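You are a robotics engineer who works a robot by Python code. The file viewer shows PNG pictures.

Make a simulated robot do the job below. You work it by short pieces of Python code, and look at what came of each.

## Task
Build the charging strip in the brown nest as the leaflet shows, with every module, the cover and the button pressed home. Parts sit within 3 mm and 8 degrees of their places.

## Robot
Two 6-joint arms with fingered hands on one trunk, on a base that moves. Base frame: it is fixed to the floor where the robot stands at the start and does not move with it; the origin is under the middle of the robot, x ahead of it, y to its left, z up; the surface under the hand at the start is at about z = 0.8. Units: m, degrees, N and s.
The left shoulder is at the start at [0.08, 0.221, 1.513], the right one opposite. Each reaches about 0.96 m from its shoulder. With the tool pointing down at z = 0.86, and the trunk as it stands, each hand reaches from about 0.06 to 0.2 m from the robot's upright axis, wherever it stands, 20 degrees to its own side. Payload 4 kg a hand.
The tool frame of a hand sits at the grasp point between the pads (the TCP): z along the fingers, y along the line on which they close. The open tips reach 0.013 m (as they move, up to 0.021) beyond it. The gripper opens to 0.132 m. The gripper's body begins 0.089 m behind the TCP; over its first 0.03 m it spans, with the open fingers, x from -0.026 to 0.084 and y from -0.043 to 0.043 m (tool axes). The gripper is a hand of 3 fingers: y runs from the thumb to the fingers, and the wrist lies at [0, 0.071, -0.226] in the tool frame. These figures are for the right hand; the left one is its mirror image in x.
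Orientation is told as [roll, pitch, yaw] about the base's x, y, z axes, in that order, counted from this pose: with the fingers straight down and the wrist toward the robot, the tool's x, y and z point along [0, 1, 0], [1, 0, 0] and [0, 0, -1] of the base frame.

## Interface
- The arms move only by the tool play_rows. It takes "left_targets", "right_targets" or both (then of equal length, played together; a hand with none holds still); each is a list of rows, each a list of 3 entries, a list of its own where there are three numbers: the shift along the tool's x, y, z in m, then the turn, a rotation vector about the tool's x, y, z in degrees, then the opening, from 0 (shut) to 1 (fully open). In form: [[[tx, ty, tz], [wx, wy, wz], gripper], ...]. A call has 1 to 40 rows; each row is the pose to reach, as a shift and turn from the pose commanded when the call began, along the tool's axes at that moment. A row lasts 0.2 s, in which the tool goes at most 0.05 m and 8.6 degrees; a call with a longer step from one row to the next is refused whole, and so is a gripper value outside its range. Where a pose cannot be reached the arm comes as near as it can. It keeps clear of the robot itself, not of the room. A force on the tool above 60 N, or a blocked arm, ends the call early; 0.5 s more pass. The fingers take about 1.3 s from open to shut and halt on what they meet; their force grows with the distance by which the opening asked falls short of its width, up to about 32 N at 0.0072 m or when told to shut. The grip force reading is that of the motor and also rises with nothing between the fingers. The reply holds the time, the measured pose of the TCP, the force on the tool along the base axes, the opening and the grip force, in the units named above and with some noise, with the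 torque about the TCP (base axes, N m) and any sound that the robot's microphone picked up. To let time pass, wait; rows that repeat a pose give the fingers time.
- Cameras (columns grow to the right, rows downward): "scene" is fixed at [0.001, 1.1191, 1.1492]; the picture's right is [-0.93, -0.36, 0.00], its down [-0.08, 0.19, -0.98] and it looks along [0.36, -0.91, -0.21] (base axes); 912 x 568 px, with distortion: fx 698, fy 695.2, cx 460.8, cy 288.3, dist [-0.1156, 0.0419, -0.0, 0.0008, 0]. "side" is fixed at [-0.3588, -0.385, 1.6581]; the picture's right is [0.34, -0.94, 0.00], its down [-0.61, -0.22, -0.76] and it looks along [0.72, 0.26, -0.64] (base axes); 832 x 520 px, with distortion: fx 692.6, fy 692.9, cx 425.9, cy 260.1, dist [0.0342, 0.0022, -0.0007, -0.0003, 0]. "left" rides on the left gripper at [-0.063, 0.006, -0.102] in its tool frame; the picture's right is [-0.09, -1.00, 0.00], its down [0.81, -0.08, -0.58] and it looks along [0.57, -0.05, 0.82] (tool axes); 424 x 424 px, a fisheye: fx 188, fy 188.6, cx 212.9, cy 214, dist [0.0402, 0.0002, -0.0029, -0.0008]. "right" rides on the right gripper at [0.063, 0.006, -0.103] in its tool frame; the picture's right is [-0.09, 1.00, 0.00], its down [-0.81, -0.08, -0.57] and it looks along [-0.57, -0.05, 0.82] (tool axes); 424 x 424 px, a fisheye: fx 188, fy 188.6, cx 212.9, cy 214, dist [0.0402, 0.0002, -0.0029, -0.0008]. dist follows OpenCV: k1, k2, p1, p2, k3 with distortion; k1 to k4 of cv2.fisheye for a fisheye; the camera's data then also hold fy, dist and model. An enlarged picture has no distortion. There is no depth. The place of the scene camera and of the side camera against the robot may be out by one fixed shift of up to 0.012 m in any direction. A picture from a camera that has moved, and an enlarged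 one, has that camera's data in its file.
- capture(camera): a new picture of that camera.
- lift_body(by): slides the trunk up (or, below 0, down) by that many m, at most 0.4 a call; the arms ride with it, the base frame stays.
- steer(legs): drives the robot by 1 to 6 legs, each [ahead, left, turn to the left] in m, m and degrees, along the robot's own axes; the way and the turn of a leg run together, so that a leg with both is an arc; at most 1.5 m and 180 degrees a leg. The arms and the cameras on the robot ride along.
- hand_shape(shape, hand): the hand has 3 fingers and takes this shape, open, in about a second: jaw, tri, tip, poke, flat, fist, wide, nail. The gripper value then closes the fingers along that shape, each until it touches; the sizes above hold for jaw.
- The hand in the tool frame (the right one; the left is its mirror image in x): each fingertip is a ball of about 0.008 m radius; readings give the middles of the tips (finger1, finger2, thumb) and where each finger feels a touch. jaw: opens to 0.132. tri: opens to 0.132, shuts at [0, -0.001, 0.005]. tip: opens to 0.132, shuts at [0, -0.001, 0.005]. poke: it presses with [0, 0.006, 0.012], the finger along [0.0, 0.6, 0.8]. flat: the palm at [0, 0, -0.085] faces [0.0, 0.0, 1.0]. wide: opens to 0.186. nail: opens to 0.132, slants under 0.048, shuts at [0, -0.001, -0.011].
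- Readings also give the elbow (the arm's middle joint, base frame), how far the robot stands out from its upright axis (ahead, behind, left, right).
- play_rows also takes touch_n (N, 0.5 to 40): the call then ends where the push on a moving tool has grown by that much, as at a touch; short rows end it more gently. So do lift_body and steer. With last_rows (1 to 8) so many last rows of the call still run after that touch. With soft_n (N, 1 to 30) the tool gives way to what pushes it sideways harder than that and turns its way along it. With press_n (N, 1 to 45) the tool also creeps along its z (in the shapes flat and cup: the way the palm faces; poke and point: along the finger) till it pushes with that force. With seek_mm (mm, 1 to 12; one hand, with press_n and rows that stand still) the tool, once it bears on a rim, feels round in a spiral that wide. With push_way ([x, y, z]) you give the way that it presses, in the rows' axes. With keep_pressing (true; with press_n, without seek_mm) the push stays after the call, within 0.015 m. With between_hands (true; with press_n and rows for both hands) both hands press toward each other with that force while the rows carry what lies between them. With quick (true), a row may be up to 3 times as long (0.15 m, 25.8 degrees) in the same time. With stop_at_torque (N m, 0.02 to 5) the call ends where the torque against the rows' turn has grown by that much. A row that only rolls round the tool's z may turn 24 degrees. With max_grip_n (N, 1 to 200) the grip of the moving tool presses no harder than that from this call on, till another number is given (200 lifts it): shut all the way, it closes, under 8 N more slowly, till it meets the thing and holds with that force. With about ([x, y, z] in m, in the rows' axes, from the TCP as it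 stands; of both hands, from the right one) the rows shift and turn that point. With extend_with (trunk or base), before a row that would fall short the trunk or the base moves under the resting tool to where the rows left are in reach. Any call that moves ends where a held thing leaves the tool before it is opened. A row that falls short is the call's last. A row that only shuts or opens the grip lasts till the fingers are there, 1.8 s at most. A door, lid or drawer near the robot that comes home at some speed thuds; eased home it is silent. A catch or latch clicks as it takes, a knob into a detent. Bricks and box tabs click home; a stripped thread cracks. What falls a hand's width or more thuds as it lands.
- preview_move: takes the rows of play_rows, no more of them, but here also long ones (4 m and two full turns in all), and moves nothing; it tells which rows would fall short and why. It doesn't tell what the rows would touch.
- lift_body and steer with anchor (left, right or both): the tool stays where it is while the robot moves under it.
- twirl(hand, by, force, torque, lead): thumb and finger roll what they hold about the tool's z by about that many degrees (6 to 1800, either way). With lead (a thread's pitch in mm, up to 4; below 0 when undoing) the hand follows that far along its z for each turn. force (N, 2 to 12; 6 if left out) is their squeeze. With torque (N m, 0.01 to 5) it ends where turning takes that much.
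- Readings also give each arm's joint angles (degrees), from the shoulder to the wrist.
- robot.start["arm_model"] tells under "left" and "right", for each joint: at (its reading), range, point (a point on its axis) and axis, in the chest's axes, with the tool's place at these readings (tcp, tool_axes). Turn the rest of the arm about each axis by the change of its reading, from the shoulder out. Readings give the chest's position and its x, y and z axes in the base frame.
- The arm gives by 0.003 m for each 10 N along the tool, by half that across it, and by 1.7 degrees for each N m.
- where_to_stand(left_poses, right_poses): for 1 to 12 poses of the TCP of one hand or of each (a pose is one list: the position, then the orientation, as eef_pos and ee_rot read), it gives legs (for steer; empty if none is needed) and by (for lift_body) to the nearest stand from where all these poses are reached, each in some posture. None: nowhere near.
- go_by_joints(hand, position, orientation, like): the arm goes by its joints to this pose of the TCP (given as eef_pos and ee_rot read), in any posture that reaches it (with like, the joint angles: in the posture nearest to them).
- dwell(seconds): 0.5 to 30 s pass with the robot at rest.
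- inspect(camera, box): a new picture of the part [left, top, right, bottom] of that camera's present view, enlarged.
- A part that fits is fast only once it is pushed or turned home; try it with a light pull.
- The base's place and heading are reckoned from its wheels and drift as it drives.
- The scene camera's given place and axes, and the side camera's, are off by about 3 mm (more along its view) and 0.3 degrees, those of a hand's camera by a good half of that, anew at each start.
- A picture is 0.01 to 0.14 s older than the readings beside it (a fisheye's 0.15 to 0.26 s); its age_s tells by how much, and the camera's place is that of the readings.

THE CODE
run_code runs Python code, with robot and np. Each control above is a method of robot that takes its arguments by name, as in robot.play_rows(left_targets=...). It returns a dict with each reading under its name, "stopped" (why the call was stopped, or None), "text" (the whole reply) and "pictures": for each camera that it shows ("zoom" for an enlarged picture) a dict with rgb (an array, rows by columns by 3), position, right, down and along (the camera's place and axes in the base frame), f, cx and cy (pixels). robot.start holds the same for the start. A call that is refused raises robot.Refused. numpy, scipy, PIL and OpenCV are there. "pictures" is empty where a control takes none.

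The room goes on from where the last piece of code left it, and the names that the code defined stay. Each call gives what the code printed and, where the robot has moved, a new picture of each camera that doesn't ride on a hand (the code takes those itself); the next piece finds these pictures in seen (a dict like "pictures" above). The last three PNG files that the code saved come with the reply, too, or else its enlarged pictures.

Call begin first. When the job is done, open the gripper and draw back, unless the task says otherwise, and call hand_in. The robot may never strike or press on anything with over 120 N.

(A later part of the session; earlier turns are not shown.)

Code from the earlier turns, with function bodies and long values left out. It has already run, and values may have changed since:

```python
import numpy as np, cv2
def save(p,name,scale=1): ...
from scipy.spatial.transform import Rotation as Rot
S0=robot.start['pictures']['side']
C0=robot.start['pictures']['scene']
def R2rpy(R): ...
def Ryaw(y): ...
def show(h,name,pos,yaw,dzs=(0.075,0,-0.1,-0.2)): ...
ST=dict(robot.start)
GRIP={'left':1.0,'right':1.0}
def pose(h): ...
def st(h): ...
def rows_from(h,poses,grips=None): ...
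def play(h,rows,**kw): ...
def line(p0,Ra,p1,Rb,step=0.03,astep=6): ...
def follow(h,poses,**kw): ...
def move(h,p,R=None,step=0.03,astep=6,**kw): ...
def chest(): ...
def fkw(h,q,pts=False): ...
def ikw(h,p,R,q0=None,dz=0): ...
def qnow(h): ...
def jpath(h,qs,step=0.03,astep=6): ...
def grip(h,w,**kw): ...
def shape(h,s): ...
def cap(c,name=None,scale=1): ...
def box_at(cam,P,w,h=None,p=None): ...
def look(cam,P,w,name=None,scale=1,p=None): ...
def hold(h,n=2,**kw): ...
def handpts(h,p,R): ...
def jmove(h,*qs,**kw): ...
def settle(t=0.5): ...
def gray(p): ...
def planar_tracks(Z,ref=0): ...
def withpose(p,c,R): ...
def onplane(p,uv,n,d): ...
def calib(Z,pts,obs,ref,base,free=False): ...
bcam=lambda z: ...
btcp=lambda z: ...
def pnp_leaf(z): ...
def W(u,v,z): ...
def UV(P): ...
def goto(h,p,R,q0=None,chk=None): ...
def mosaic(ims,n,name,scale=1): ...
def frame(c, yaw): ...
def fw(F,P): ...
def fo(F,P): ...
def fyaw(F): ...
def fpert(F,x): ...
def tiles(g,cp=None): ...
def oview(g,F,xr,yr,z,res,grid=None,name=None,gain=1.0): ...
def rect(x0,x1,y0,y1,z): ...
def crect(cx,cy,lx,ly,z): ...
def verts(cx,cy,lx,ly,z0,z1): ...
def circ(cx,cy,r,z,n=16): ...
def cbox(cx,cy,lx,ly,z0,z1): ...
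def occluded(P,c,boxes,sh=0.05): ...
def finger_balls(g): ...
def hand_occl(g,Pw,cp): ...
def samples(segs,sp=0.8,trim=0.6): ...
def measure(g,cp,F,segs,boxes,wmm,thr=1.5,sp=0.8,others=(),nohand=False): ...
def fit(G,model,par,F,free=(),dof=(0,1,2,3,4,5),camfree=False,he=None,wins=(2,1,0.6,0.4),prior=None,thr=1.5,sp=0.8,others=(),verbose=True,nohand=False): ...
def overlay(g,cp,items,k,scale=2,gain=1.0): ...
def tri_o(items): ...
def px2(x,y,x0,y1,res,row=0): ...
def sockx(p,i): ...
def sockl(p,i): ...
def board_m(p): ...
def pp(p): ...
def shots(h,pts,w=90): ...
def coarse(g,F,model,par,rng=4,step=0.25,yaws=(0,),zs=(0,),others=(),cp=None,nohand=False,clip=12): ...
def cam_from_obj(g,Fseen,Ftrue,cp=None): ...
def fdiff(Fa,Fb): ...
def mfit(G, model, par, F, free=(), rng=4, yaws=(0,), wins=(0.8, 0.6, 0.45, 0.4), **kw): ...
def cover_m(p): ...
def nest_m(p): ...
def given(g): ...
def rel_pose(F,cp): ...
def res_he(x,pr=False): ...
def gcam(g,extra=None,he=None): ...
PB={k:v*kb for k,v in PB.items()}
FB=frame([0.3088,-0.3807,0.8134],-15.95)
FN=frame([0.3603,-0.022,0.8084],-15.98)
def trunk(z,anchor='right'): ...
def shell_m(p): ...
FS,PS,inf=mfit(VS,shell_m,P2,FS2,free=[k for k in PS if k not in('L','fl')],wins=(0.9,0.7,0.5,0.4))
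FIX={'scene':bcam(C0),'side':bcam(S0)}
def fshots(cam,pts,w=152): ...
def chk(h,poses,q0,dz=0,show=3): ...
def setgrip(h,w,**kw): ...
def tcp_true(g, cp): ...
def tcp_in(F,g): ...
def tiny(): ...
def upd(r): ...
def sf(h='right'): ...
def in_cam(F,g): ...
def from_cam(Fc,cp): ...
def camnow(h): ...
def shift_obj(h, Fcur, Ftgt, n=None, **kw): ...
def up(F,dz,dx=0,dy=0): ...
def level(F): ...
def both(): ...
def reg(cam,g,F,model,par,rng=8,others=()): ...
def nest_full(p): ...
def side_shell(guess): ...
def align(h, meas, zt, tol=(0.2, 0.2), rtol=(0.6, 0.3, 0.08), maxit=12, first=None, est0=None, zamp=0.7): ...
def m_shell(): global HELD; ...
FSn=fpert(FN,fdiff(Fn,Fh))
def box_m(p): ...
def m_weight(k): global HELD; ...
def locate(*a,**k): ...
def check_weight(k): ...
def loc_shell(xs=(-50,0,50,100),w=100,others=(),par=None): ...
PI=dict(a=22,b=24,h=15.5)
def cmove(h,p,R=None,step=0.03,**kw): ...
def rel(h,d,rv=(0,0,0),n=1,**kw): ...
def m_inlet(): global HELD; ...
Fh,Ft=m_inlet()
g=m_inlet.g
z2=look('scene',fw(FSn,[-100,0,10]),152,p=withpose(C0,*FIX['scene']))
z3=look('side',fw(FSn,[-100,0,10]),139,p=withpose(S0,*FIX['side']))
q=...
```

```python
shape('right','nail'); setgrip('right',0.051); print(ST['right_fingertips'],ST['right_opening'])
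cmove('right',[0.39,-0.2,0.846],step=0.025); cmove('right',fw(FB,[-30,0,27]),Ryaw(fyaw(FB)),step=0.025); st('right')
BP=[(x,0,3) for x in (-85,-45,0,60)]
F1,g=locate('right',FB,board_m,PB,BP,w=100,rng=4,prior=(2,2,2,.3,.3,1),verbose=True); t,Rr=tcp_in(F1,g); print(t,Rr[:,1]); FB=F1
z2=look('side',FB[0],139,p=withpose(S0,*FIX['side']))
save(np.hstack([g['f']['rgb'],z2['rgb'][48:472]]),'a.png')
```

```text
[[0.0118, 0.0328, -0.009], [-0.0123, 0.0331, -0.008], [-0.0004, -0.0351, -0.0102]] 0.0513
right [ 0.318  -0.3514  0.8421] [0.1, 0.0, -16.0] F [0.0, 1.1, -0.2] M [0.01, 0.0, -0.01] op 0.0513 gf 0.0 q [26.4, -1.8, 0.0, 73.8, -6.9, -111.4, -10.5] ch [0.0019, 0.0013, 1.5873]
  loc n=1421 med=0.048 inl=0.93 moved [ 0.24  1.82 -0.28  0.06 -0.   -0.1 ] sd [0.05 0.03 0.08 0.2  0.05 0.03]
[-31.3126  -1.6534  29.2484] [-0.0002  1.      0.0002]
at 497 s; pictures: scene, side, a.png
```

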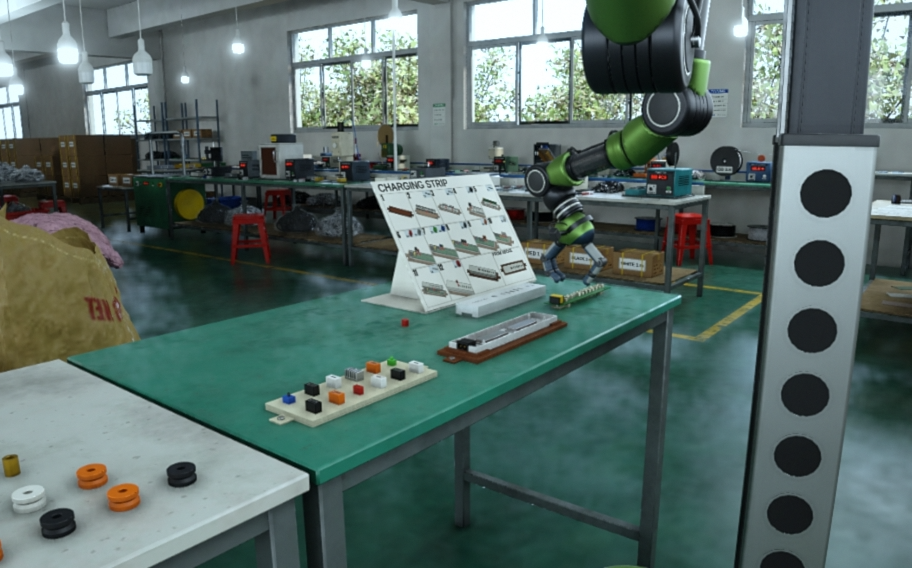

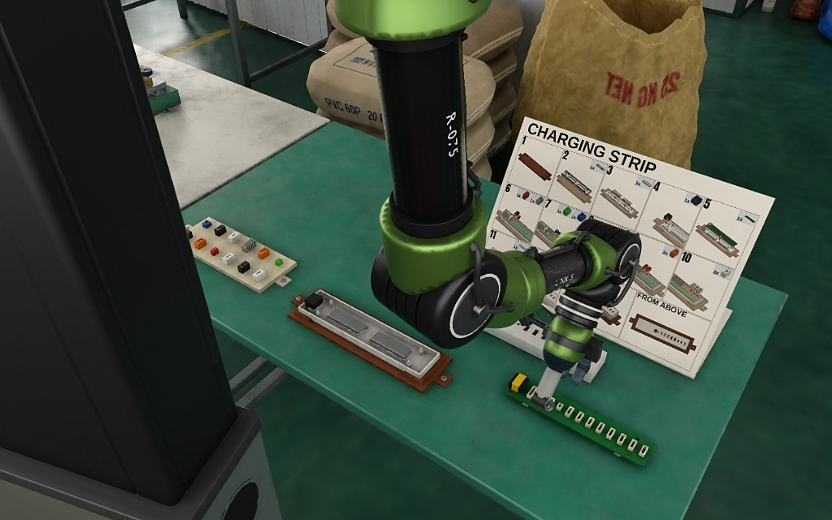

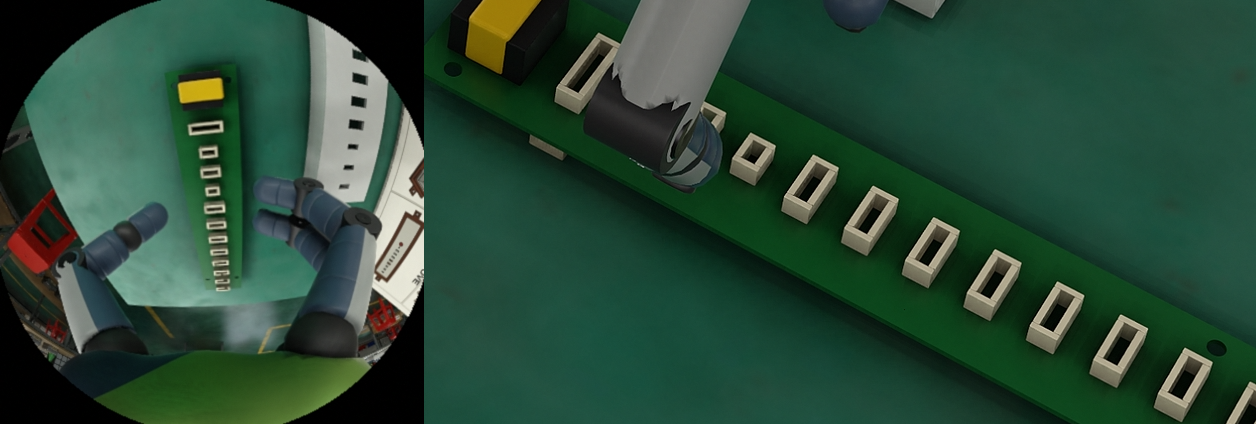

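```python
rel('right',F1[1]@np.array([-30-t[0],0.8-t[1],-5.8-t[2]])*1e-3,n=7,touch_n=3); sf()
F1,g=locate('right',FB,board_m,PB,BP,w=100,rng=4,prior=(2,2,2,.3,.3,1)); t,Rr=tcp_in(F1,g); print(t)
play('right',[[[0,0,0],[0,0,0],0.0]]*5,max_grip_n=5,press_n=2.5); sf(); print(ST['right_fingertips'])
F1,g=locate('right',F1,board_m,PB,BP,w=100,rng=3,prior=(2,2,2,2,2,2),verbose=True); t,Rr=tcp_in(F1,g); print(t)
z2=look('scene',fw(FB,[-30,0,0]),152,p=withpose(C0,*FIX['scene'])); z3=look('side',fw(FB,[-30,0,0]),139,p=withpose(S0,*FIX['side']))
save(np.hstack([cv2.resize((255*(z2['rgb'][180:392,290:620]/255)**0.7).astype('uint8'),None,fx=2,fy=2,interpolation=cv2.INTER_CUBIC),cv2.resize(z3['rgb'][150:362,250:590],None,fx=2,fy=2,interpolation=cv2.INTER_CUBIC)]),'a.png')
```

```text
pos [ 0.3203 -0.3525  0.8072] F [0.3, 0.2, 0.3] M [-0.05, 0.0, -0.04] op 0.0513 gf 0.1 touch None
[-29.4789   0.8095  -5.2786]
  pos [ 0.3199 -0.3524  0.8074] F [0.0, -0.6, 1.2] M [-0.02, 0.0, -0.01] op 0.0323 gf 4.7 touch [[0.0122, 0.0197, -0.0035], [-0.0116, 0.0203, -0.0023], [0.0035, -0.024, -0.0033]]
[[0.0119, 0.0253, -0.0114], [-0.0122, 0.0243, -0.0106], [-0.0004, -0.0253, -0.0125]]
  loc n=1364 med=0.055 inl=0.89 moved [-0.   -1.17 -0.05  0.02 -0.06  0.02] sd [0.04 0.03 0.06 0.22 0.04 0.03]
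[-29.5779   1.561   -5.0067]
at 502 s; pictures: scene, side, a.png
```

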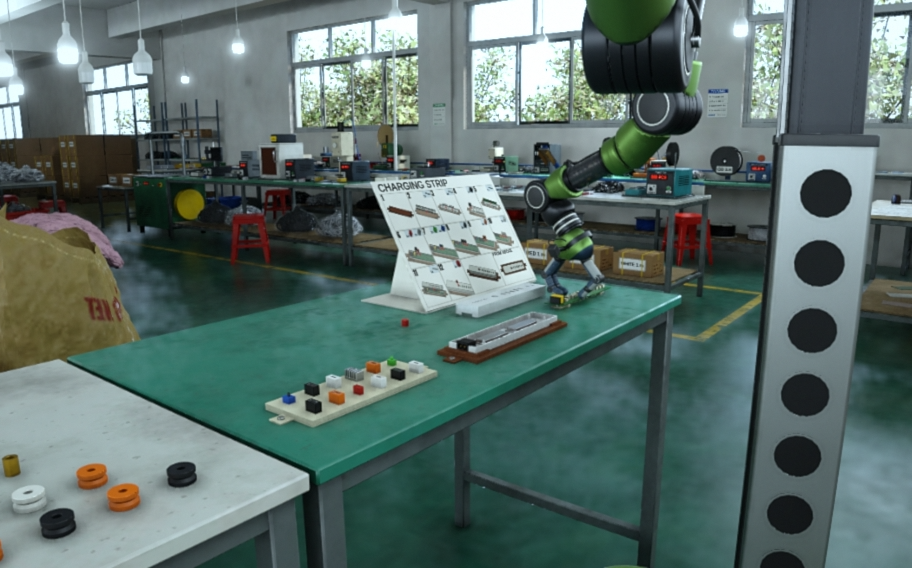

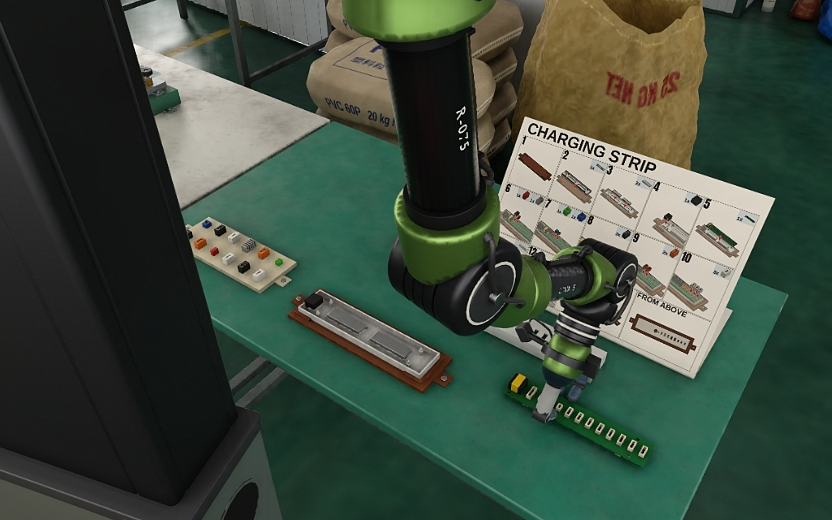

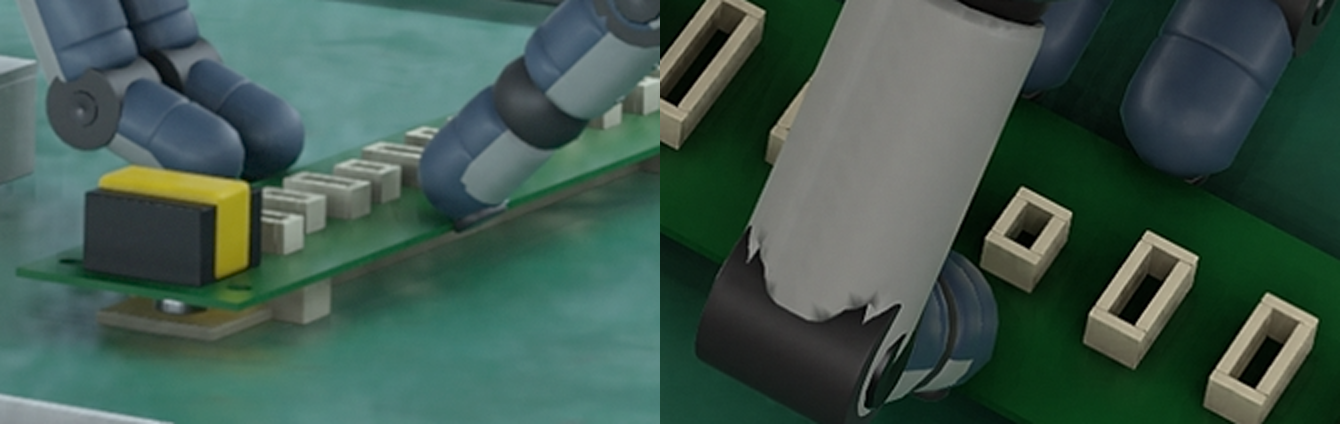

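```python
r=rel('right',[0,0,0.007],n=4); settle(1); sf()
F2,g=locate('right',up(F1,7),board_m,PB,BP,w=100,rng=2,zs=(-3,-2,-1,0,1),prior=(2,2,2,3,3,2),wins=(1.2,0.8,0.5,0.4),verbose=True); print(tcp_in(F2,g)[0])
settle(3); sf(); print(ST['right_mean force'])
F2,g=locate('right',F2,board_m,PB,BP,w=100,rng=1,prior=(2,2,2,3,3,2),wins=(1.2,0.8,0.5,0.4),verbose=True); print(tcp_in(F2,g)[0]); HELD=in_cam(F2,g)
z2=look('scene',fw(FB,[-30,0,0]),152,p=withpose(C0,*FIX['scene'])); save(z2['rgb'][150:420,200:800],'a.png',1.5)
```

```text
pos [ 0.3194 -0.3526  0.8127] F [0.0, -0.3, -0.8] M [0.02, 0.0, -0.03] op 0.0311 gf 5.4 touch [[0.0151, 0.0197, -0.0029], [-0.0139, 0.0191, -0.0031], [-0.003, -0.0246, -0.0028]]
  loc n=1372 med=0.060 inl=0.88 moved [ 0.66 -1.93 -1.47 -0.18  0.05 -0.15] sd [0.05 0.03 0.06 0.24 0.04 0.03]
[-29.5549   2.7243  -5.0753]
  pos [ 0.3195 -0.3526  0.813 ] F [0.8, 0.1, 0.9] M [-0.03, 0.02, 0.02] op 0.0278 gf 0.0 touch None
[0.01, 0.13, -0.63]
  loc n=860 med=0.190 inl=0.40 moved [-0.85 -1.61 -0.42 -2.5  -0.74 -0.09] sd [0.07 0.05 0.12 0.6  0.1  0.05]
[-28.8019   4.219   -3.6504]
at 508 s; pictures: scene, side, a.png
```

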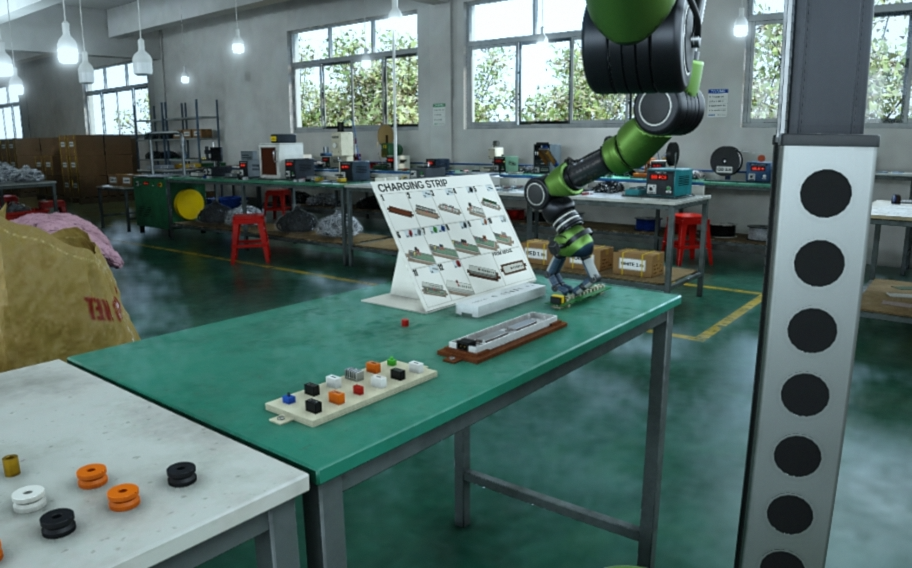

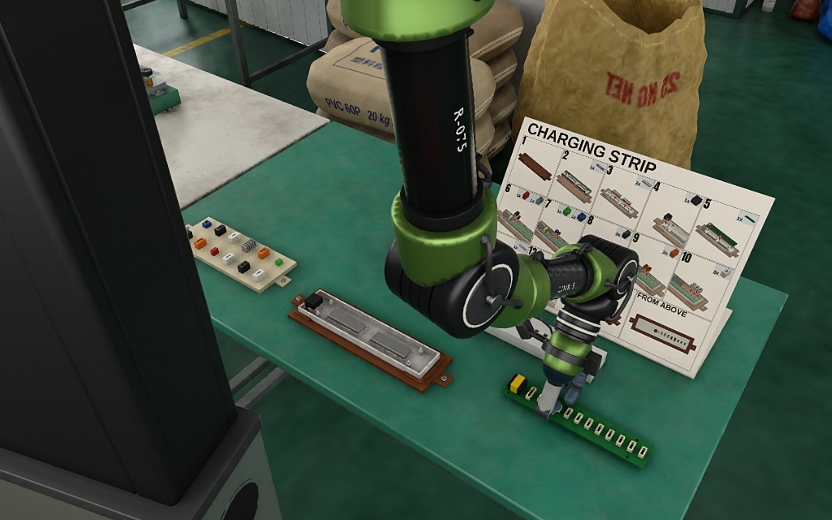

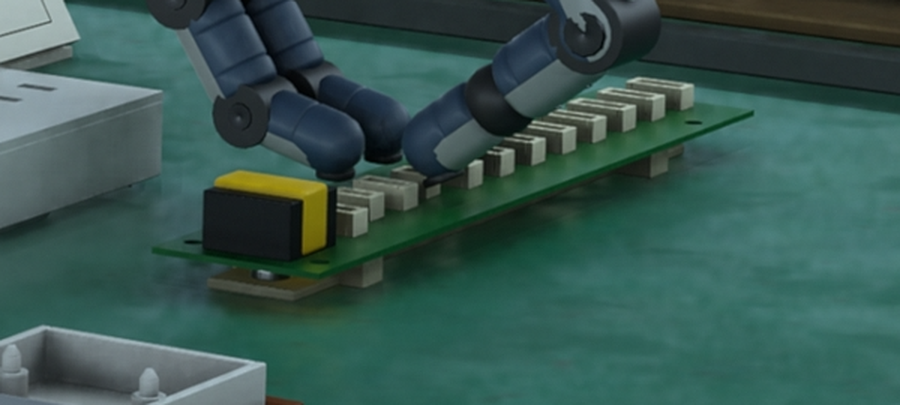

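```python
GRIP['right']=0.04/0.132; setgrip('right',0.04); rel('right',[0,0,0.03],n=3); shape('right','jaw'); setgrip('right',0.044)
F1,g=locate('right',FB,board_m,PB,BP,w=100,rng=7,yaws=(-1,-0.5,0,0.5,1),prior=(2,2,2,.3,.3,1),verbose=True); FB=F1; print(FB[0],fyaw(FB))
def tr_m(p): return crect(p['tx'],0,p['tl'],p['tw'],p['th'])+crect(p['tx'],0,p['tl'],p['tw'],0)+verts(p['tx'],0,p['tl'],p['tw'],0,p['th']),[cbox(p['tx'],0,p['tl'],p['tw'],0,p['th'])]
save(np.hstack([oview(g,FB,(-125,-75),(-25,25),z,0.1,5,gain=1.8) for z in (0,17)]),'a.png')
```

```text
loc n=1451 med=0.045 inl=0.94 moved [-0.75 -1.3   0.61 -0.08  0.07  0.51] sd [0.04 0.03 0.08 0.2  0.05 0.03]
[ 0.3094 -0.3803  0.8137] -15.536515941023962
at 516 s; pictures: scene, side, a.png
```

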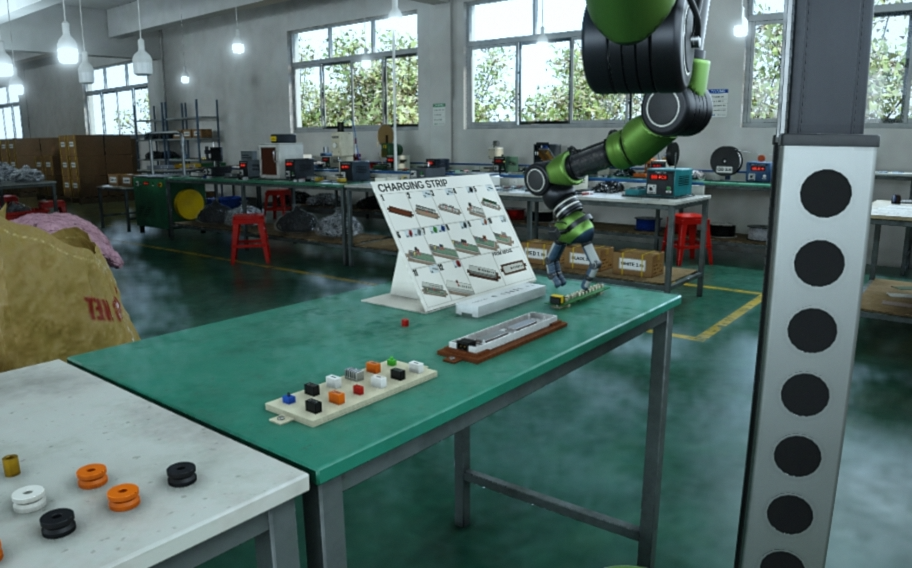

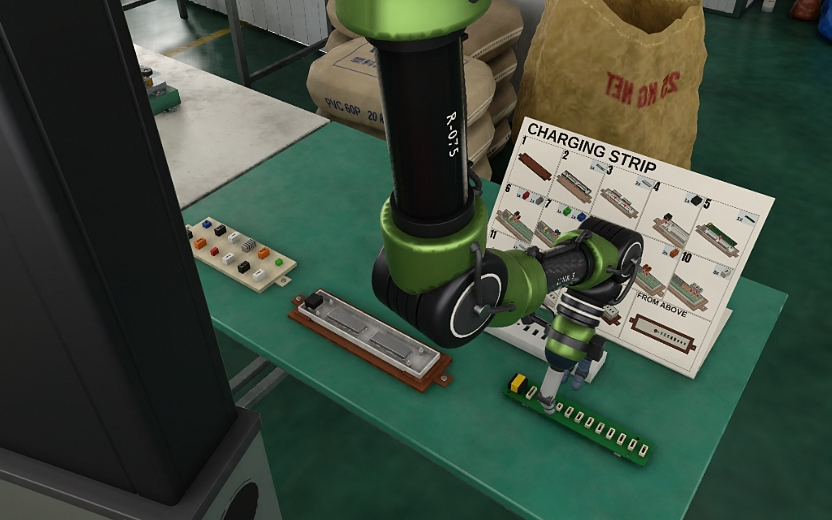

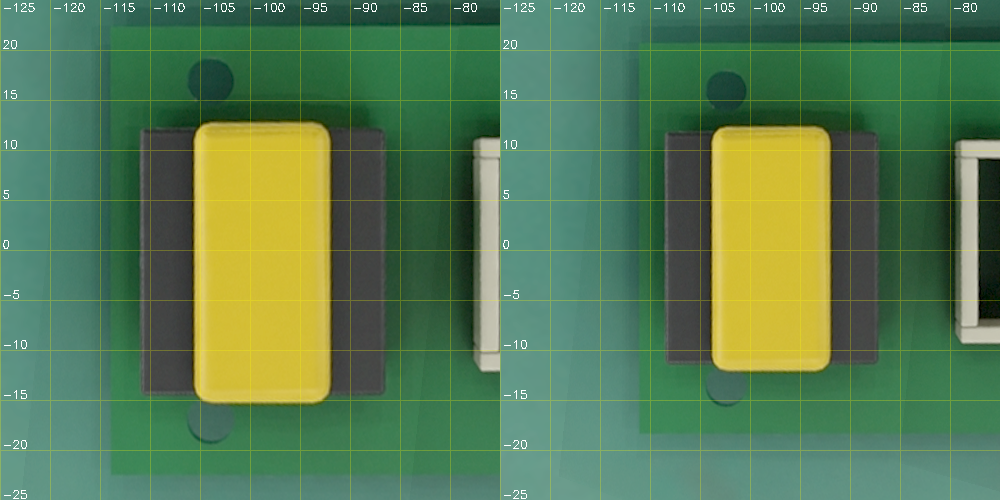

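```python
PB.update(tx=-98,tl=22,tw=24,th=15)
cmove('right',fw(FB,[-60,0,33]),Ryaw(fyaw(FB))); cmove('right',fw(FB,[-98,0,31]),Ryaw(fyaw(FB)),touch_n=3); st('right')
BP=[(x,0,3) for x in (-100,-60,0,70)]
F1,g=locate('right',FB,board_m,PB,BP,w=100,rng=3,prior=(2,2,2,.3,.3,1),verbose=True); t,Rr=tcp_in(F1,g); print(t)
rel('right',F1[1]@np.array([-98-t[0],1.0-t[1],15.3-t[2]])*1e-3,n=5,touch_n=3)
F1,g=locate('right',FB,board_m,PB,BP,w=100,rng=3,prior=(2,2,2,.3,.3,1)); t,Rr=tcp_in(F1,g); print(t)
grip('right',0,max_grip_n=20); hold('right',4); sf(); print(ST['right_fingertips'])
F1,g=locate('right',F1,board_m,PB,BP,w=100,rng=2,yaws=(-1,-.5,0,.5,1),prior=(2,2,2,3,3,2),wins=(1.2,0.8,0.5,0.4),verbose=True)
r=rel('right',[0,0,0.008],n=4); settle(2); sf(); print(ST['right_mean force'])
def tiltfit(F0,model,par,g,piv,angs,**kw):
    best=None
    for a in angs:
        Rr=Rot.from_euler('y',a,degrees=True).as_matrix(); Fq=(fw(F0,np.array(piv)-Rr@np.array(piv)),F0[1]@Rr)
        Fq,_=locate('right',Fq,model,par,None,g=g,rng=1.5,prior=(2,2,2,3,3,2),wins=(1.0,0.6,0.4),verbose=False,**kw); sc=g['inf']['n']*g['inf']['inl']
        if best is None or sc>best[0]: best=(sc,Fq,g['inf']['inl'])
    print('tiltfit',best[0],best[2],fdiff(F0,best[1]).round(2)); return best[1]
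g=shots('right',[fw(up(F1,8),p) for p in BP],100); F2=tiltfit(up(F1,8),board_m,PB,g,(-98,0,11),(0,1,2,3)); HELD=in_cam(F2,g)
z2=look('scene',fw(FB,[-30,0,0]),152,p=withpose(C0,*FIX['scene'])); save(z2['rgb'][150:420,200:800],'a.png',1.5)
```

```text
right [ 0.3358 -0.2861  0.8453] [-0.1, 0.1, -15.6] F [0.2, 0.1, -0.1] M [0.02, -0.01, -0.02] op 0.0453 gf 0.1 q [14.5, -2.9, 0.0, 75.6, 0.7, -112.7, 1.2] ch [0.002, 0.0018, 1.5873]
  loc n=1404 med=0.062 inl=0.83 moved [ 0.67 -0.38 -0.89 -0.04  0.01  0.04] sd [0.21 0.03 0.18 0.21 0.06 0.03]
[-98.9843  -0.2037  32.527 ]
[-97.0599   1.4344  14.7995]
  pos [ 0.3367 -0.2874  0.8279] F [1.0, 0.1, 0.8] M [0.0, -0.02, 0.05] op 0.022 gf 20.2 touch [[0.0095, 0.0135, 0.0052], [-0.011, 0.0144, 0.0049], [0.0002, -0.0104, 0.0031]]
[[0.0118, 0.0192, 0.0058], [-0.0116, 0.0186, 0.005], [0.0005, -0.0161, 0.0037]]
  loc n=1253 med=0.063 inl=0.83 moved [ 0.53  1.16  0.59 -2.86 -0.02 -1.19] sd [0.22 0.04 0.17 0.27 0.06 0.04]
  pos [ 0.3385 -0.2869  0.8358] F [0.1, -0.3, -0.2] M [0.01, -0.01, 0.0] op 0.0217 gf 19.7 touch [[0.0105, 0.0146, 0.0055], [-0.0112, 0.0128, 0.0055], [0.0, -0.0109, 0.0035]]
[0.12, -0.01, -0.68]
tiltfit 1092.0 0.8785197103781175 [-1.32  0.49 -4.19  0.92  2.66  0.29]
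at 527 s; pictures: scene, side, a.png
```

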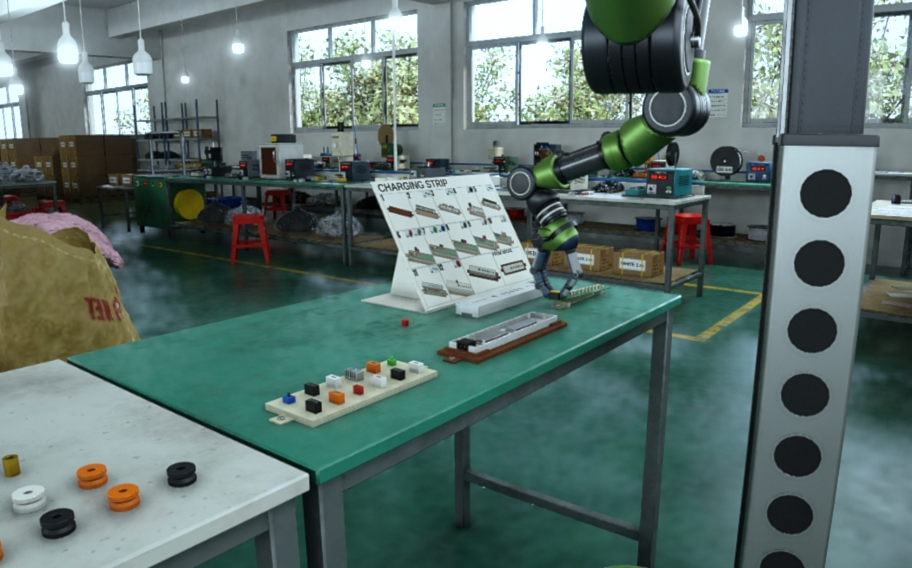

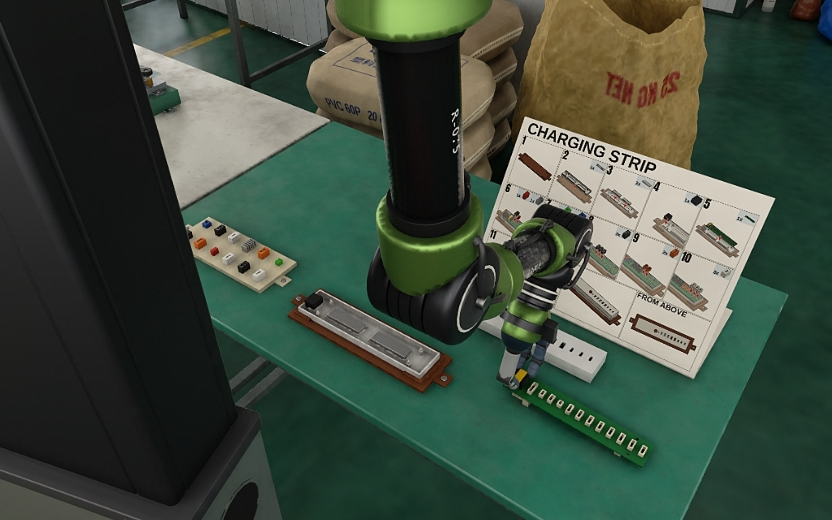

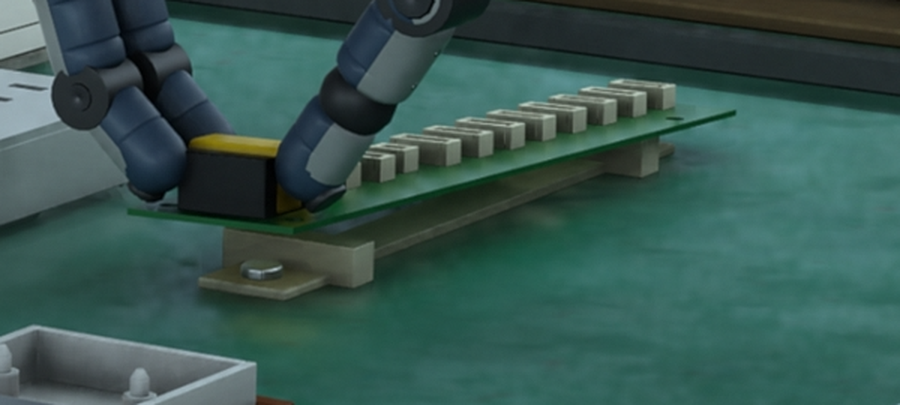

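```python
r=rel('right',[0,0,0.008],n=4); settle(2); sf(); print(ST['right_mean force'])
Fq=from_cam(HELD,camnow('right')); g=shots('right',[fw(Fq,p) for p in BP],100); F3=tiltfit(Fq,board_m,PB,g,(-98,0,11),(0,1,2,3)); HELD=in_cam(F3,g); print(fdiff(FB,F3).round(2))
settle(3); g=shots('right',[fw(Fq,p) for p in BP],100); F3=tiltfit(from_cam(HELD,camnow('right')),board_m,PB,g,(-98,0,11),(0,0.5)); HELD=in_cam(F3,g); print(fdiff(FB,F3).round(2))
z2=look('scene',fw(FB,[-30,0,0]),152,p=withpose(C0,*FIX['scene'])); save(z2['rgb'][150:420,200:800],'a.png',1.5)
```

```text
pos [ 0.3383 -0.2868  0.844 ] F [-0.2, 0.8, -1.2] M [0.04, 0.0, -0.02] op 0.0217 gf 19.9 touch [[0.0102, 0.0137, 0.0051], [-0.0119, 0.014, 0.0043], [0.0, -0.0114, 0.0024]]
[-0.03, 0.1, -0.94]
tiltfit 1033.0 0.8237639553429027 [-0.64 -0.38 -0.31  0.75  0.53 -0.12]
[-1.35  1.09 10.96 -1.17  3.22 -1.19]
tiltfit 1131.0 0.8870588235294118 [ 0.72 -0.19 -1.66  2.34  0.37  0.01]
[-0.73  0.85  9.31  1.17  3.56 -1.24]
at 534 s; pictures: scene, side, a.png
```

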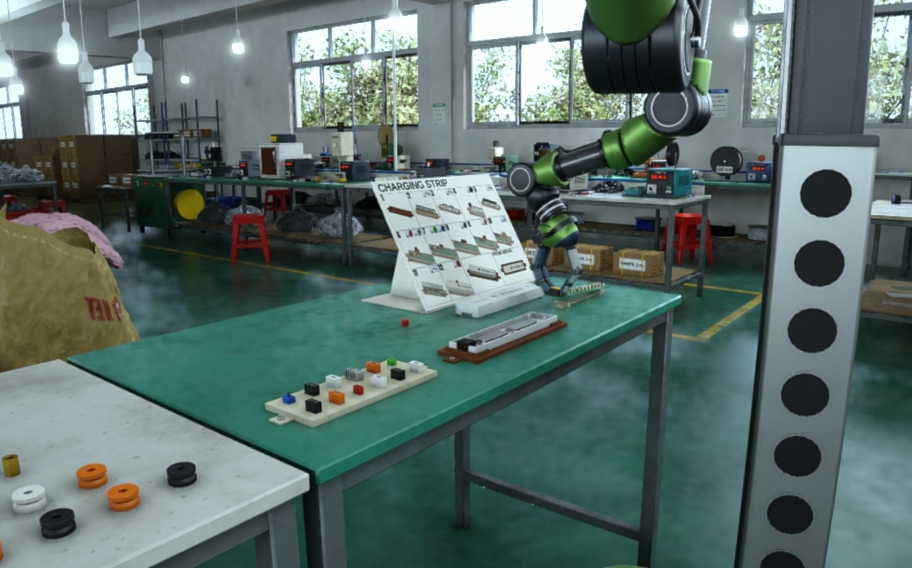

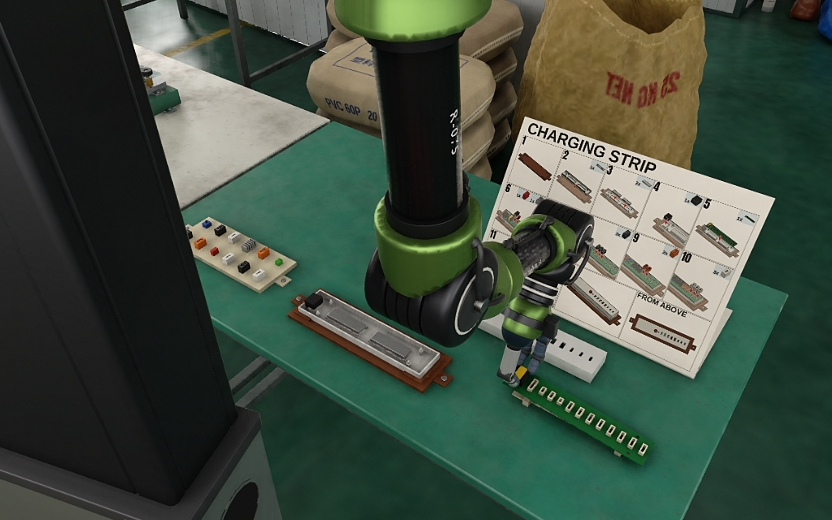

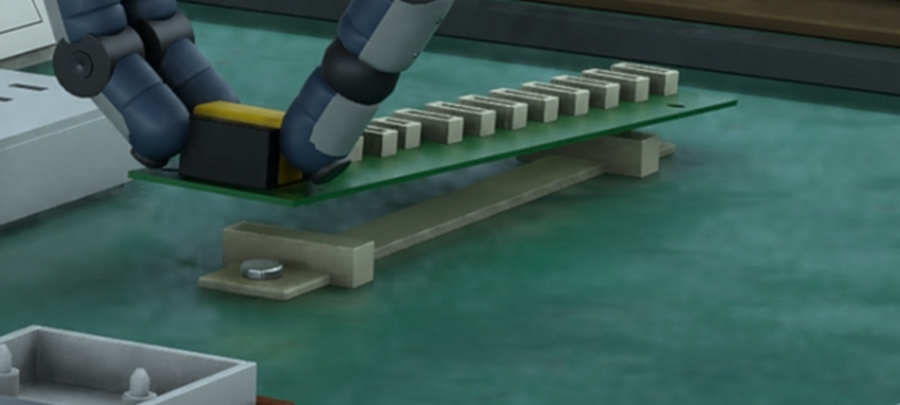

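```python
for i in range(3):
    settle(2); Fq=from_cam(HELD,camnow('right')); g=shots('right',[fw(Fq,p) for p in BP],100); F3=tiltfit(Fq,board_m,PB,g,(-98,0,11),(0,0.5)); HELD=in_cam(F3,g); print(fdiff(FB,F3).round(2),tcp_in(F3,g)[0]); sf()
z2=look('scene',fw(FB,[-30,0,0]),152,p=withpose(C0,*FIX['scene'])); save(z2['rgb'][150:420,200:800],'a.png',1.5)
```

```text
tiltfit 1026.0 0.7886241352805534 [-0.85 -0.04  0.62 -0.25  0.21 -0.06]
[-1.54  0.82  9.94  0.93  3.77 -1.3 ] [-97.383   -1.0406  13.8939]
  pos [ 0.3383 -0.2868  0.844 ] F [-0.6, 0.5, -0.2] M [0.04, 0.0, -0.01] op 0.0214 gf 20.0 touch [[0.01, 0.0129, 0.004], [-0.0107, 0.0124, 0.0042], [0.0006, -0.0125, 0.004]]
tiltfit 651.0 0.5366859027205276 [-0.5  -0.31  1.   -0.11 -0.03 -0.16]
[-1.99  0.51 11.01  0.81  3.75 -1.45] [-96.87    -1.0246  12.9393]
  pos [ 0.3383 -0.2868  0.8441] F [0.2, -0.5, -1.0] M [0.07, -0.01, -0.01] op 0.0214 gf 20.6 touch [[0.0095, 0.0134, 0.0038], [-0.0108, 0.0122, 0.0041], [0.0003, -0.0113, 0.0042]]
tiltfit 1038.0 0.7960122699386503 [ 0.59 -0.02 -0.18  0.03 -0.47 -0.04]
[-1.41  0.47 10.74  0.84  3.28 -1.5 ] [-97.351   -1.0665  13.9122]
  pos [ 0.3383 -0.2868  0.844 ] F [-0.1, -0.3, -0.7] M [0.05, -0.02, 0.0] op 0.0214 gf 20.2 touch [[0.0106, 0.0129, 0.0034], [-0.0106, 0.0122, 0.0042], [-0.0002, -0.0119, 0.004]]
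at 540 s; pictures: scene, side, a.png
```

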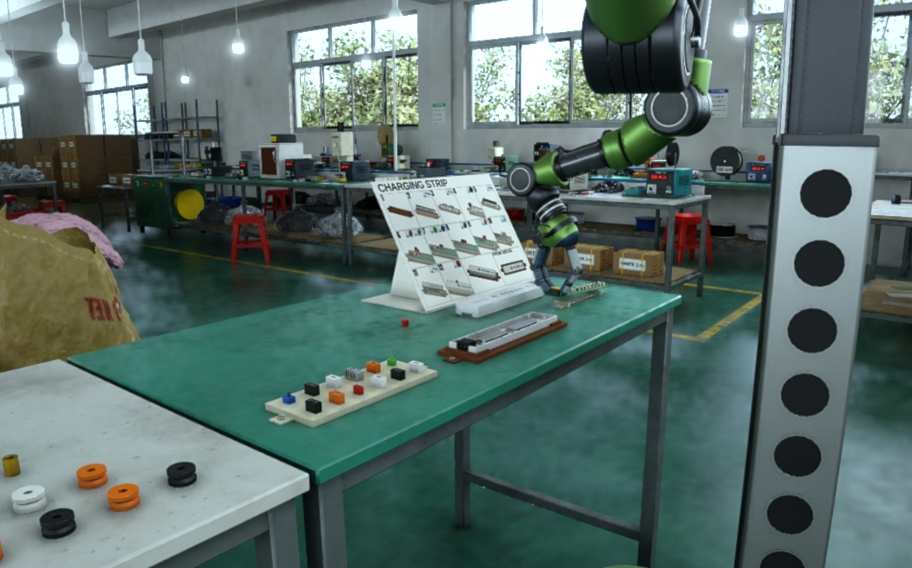

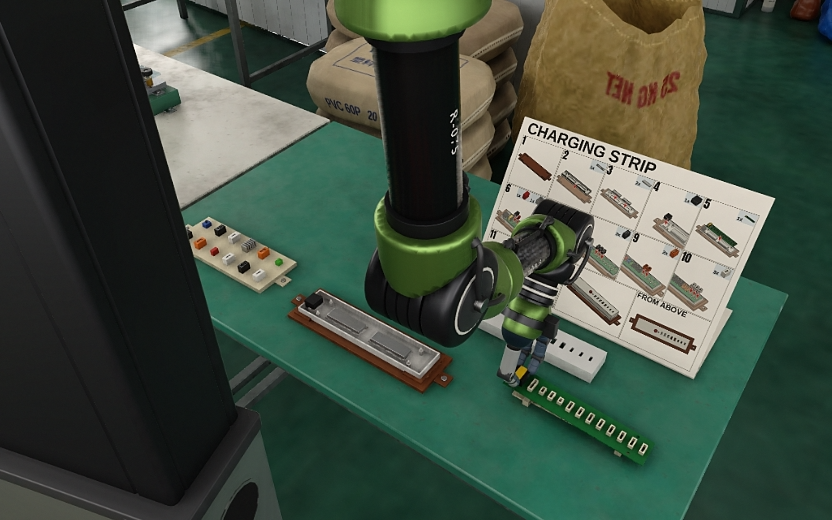

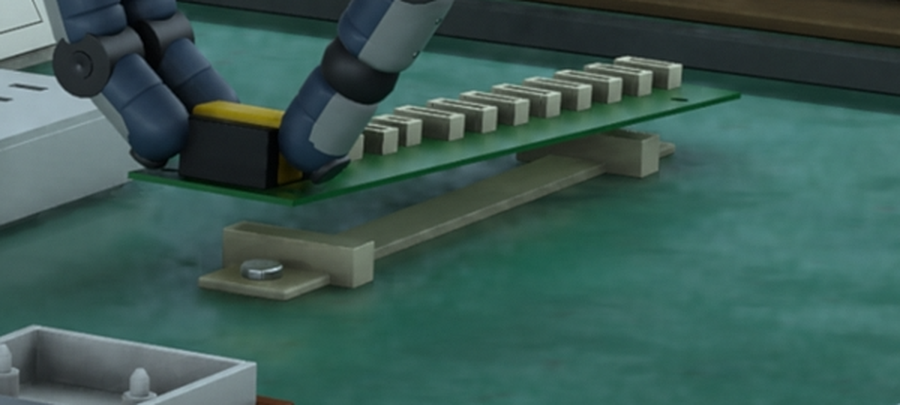

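```python
def obj_path(h,Fcur,Fts,step=0.015):
    p,R=pose(h); loc=Fcur[1].T@(p-Fcur[0]); Rl=Fcur[1].T@R; path=[]; a,Ra=p,R
    for F in Fts:
        b,Rb=F[0]+F[1]@loc,F[1]@Rl; path+=line(a,Ra,b,Rb,step,2); a,Ra=b,Rb
    q=qnow(h); worst=0
    for a,b in path:
        q,e=ikw(h,a,b,q); worst=max(worst,abs(q[5]))
        if e>1e-3 or q[3]<20 or abs(q[5])>114.2: raise Exception('path fails at %s %s e=%.4f q=%s'%(a,R2rpy(b),e,q))
    print('max q6',worst); return path
BT=up(FSn,13.0,10.0); uvb=UV(F3[0]); uvt=UV(BT[0])
way=[frame(W(uvb[0]+0.02,uvb[1],0.828),-16),frame(W(0.435,uvb[1]+0.04,0.832),-16),frame(W(0.435,uvt[1]-0.06,0.838),-16),frame(W(uvt[0],uvt[1]-0.005,0.839),-16),up(BT,15)]
path=obj_path('right',F3,way); follow('right',path); settle(1); sf()
BB=lambda:[cbox(0,0,PB['L'],PB['Wd'],-1.6,0),cbox(PB['tx'],0,22,25,0,16)]
def m_board():
    global HELD
    settle(0.5); Fh=from_cam(HELD,camnow('right'))
    g=shots('right',[fw(Fh,p) for p in BP]+[fw(FSn,p) for p in ((-135,25,10),(-135,-25,10))],100)
    Fh=tiltfit(Fh,board_m,PB,g,(-98,0,11),(-0.5,0,0.5)); HELD=in_cam(Fh,g)
    Fs,_=locate('right',FSn,shell_m,dict(PS,rim=True),None,g=g,rng=3,others=[(Fh,BB()),(FSn,[cbox(-119,0,22,24,3,18.2)])],prior=(2,2,1,.2,.2,.5),verbose=True)
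    gs=fshots('side',[fw(FN,[-70,0,15]),fw(FN,[80,0,15])],139); Fb=from_cam(in_cam(Fh,g),cam_from_obj(g,Fs,FSn))
    Fs2,_=locate('side',FSn,shell_m,dict(PS,rim=True),None,g=gs,rng=1.5,others=[(Fb,BB())],dof=(0,1,5),prior=None,verbose=True)
    Fb2,_=locate('side',Fb,board_m,PB,None,g=gs,rng=2,dof=(0,1,5),prior=None,verbose=True)
    print('hand',fdiff(up(Fs,13,10),Fh).round(2),'side',fdiff(up(Fs2,13,10),Fb2).round(2))
    m_board.im=[overlay(gs,None,[(Fb2,board_m,PB),(Fs2,shell_m,dict(PS,rim=True))],k,1.2,1.3) for k in (0,1)]; m_board.g=g; m_board.d2=fdiff(up(Fs2,13,10),Fb2)
    return Fh,up(Fs,13,10)
Fh,Ft=m_board(); save(np.hstack([m_board.im[0][50:570,150:850],m_board.im[1][50:570,200:880]]),'a.png')
```

```text
max q6 112.0588259824244
  pos [0.381  0.0622 0.8514] F [0.5, -1.2, -0.9] M [0.03, -0.02, -0.02] op 0.0215 gf 20.3 touch [[0.01, 0.0125, 0.0038], [-0.0115, 0.0126, 0.0044], [0.0001, -0.0115, 0.0038]]
tiltfit 1100.0 0.8533747090768037 [ 0.25 -0.22 -0.99 -0.14  0.27 -0.14]
  loc n=246 med=0.127 inl=0.57 moved [-0.25  1.13 -0.27 -0.02  0.05  0.08] sd [0.1  0.08 0.26 0.2  0.1  0.04]
  loc n=471 med=0.189 inl=0.43 moved [-0.14  0.21 -0.   -0.   -0.    0.17] sd [0.07 0.11 0.06]
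  loc n=1407 med=0.076 inl=0.83 moved [ 1.51 -0.37 -0.    0.    0.    0.2 ] sd [0.03 0.04 0.04]
hand [ 0.97 -2.54 13.89 -0.12  0.35  0.25] side [ 2.61 -3.15 13.88 -0.12  0.35  0.27]
at 548 s; pictures: scene, side, a.png
```

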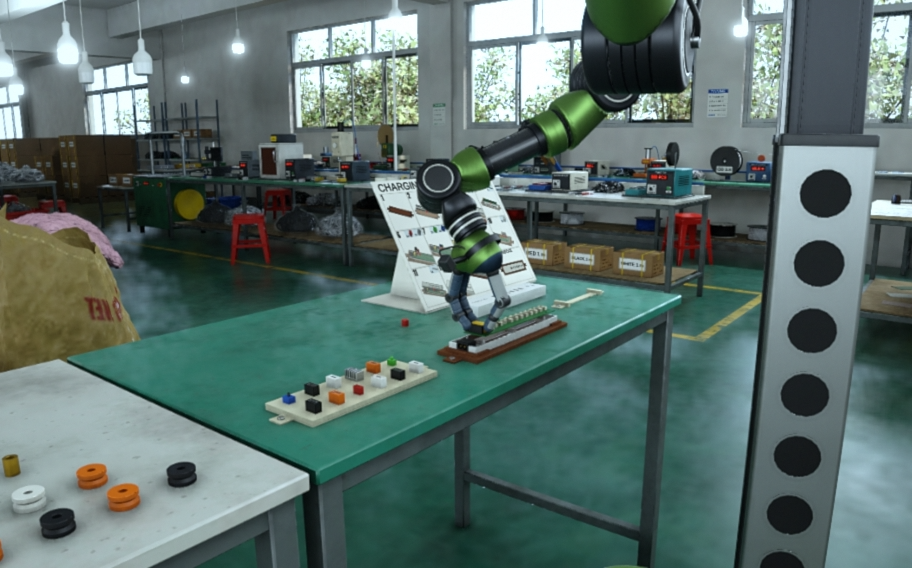

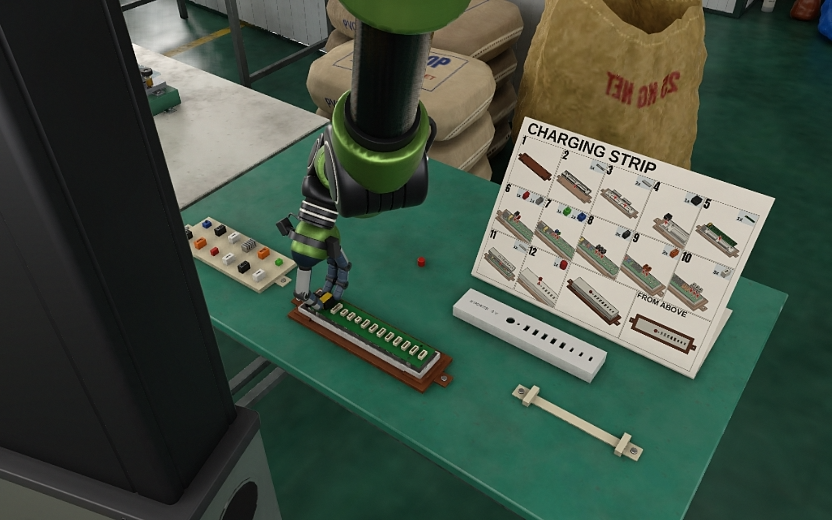

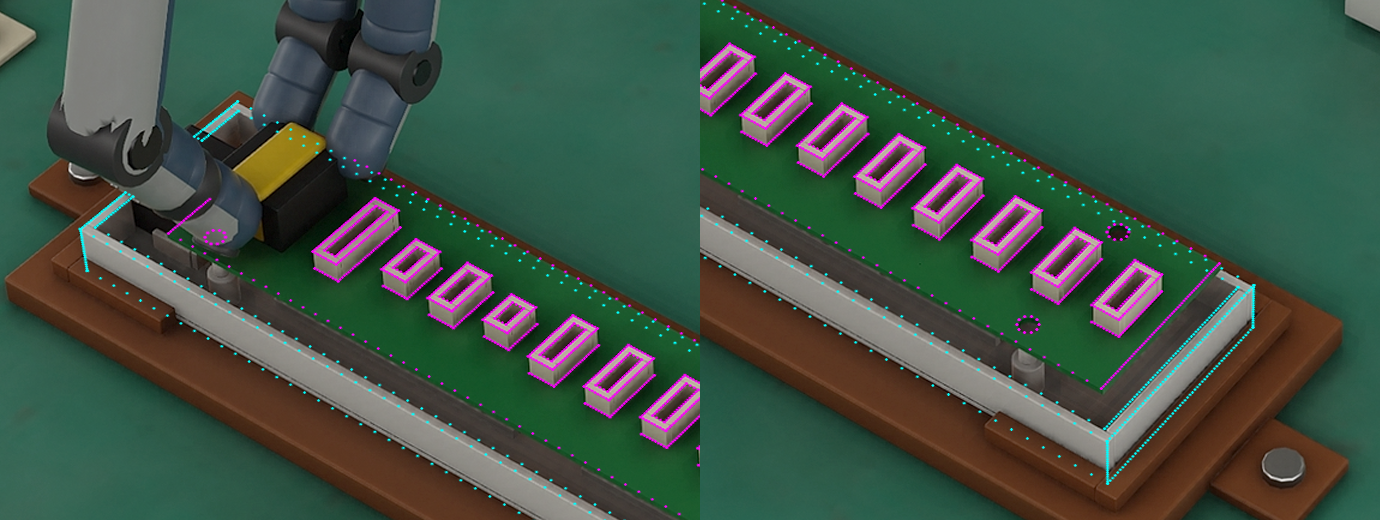

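```python
d=fdiff(Ft,Fh); d[0]=2.0; d[1]=-2.8
shift_obj('right',fpert(Ft,d),up(Ft,8)); Fh,Ft=m_board()
zs=[look('side',fw(FSn,[x,0,18]),139,p=withpose(S0,*FIX['side']))['rgb'][160:360,266:566] for x in (-94,100)]
zc=[look('scene',fw(FSn,[x,0,18]),152,p=withpose(C0,*FIX['scene']))['rgb'][190:390,306:606] for x in (-94,100)]
mosaic([(255*(z/255)**0.7).astype('uint8') for z in zs+zc],2,'a.png',2.2)
```

```text
tiltfit 1136.0 0.9059011164274322 [ 0.76 -0.06 -0.56 -0.06 -0.12 -0.  ]
  loc n=336 med=0.143 inl=0.52 moved [-1.06  1.29  0.31 -0.02 -0.01  0.02] sd [0.1  0.06 0.19 0.19 0.09 0.04]
  loc n=485 med=0.079 inl=0.64 moved [ 0.37 -0.28  0.   -0.    0.    0.17] sd [0.06 0.06 0.04]
  loc n=1370 med=0.122 inl=0.59 moved [0.55 0.03 0.   0.   0.   0.08] sd [0.03 0.04 0.04]
hand [ 0.18 -0.01  7.07  0.   -0.15 -0.23] side [ 0.35  0.26  7.07 -0.   -0.15 -0.32]
at 549 s; pictures: scene, side, a.png
```

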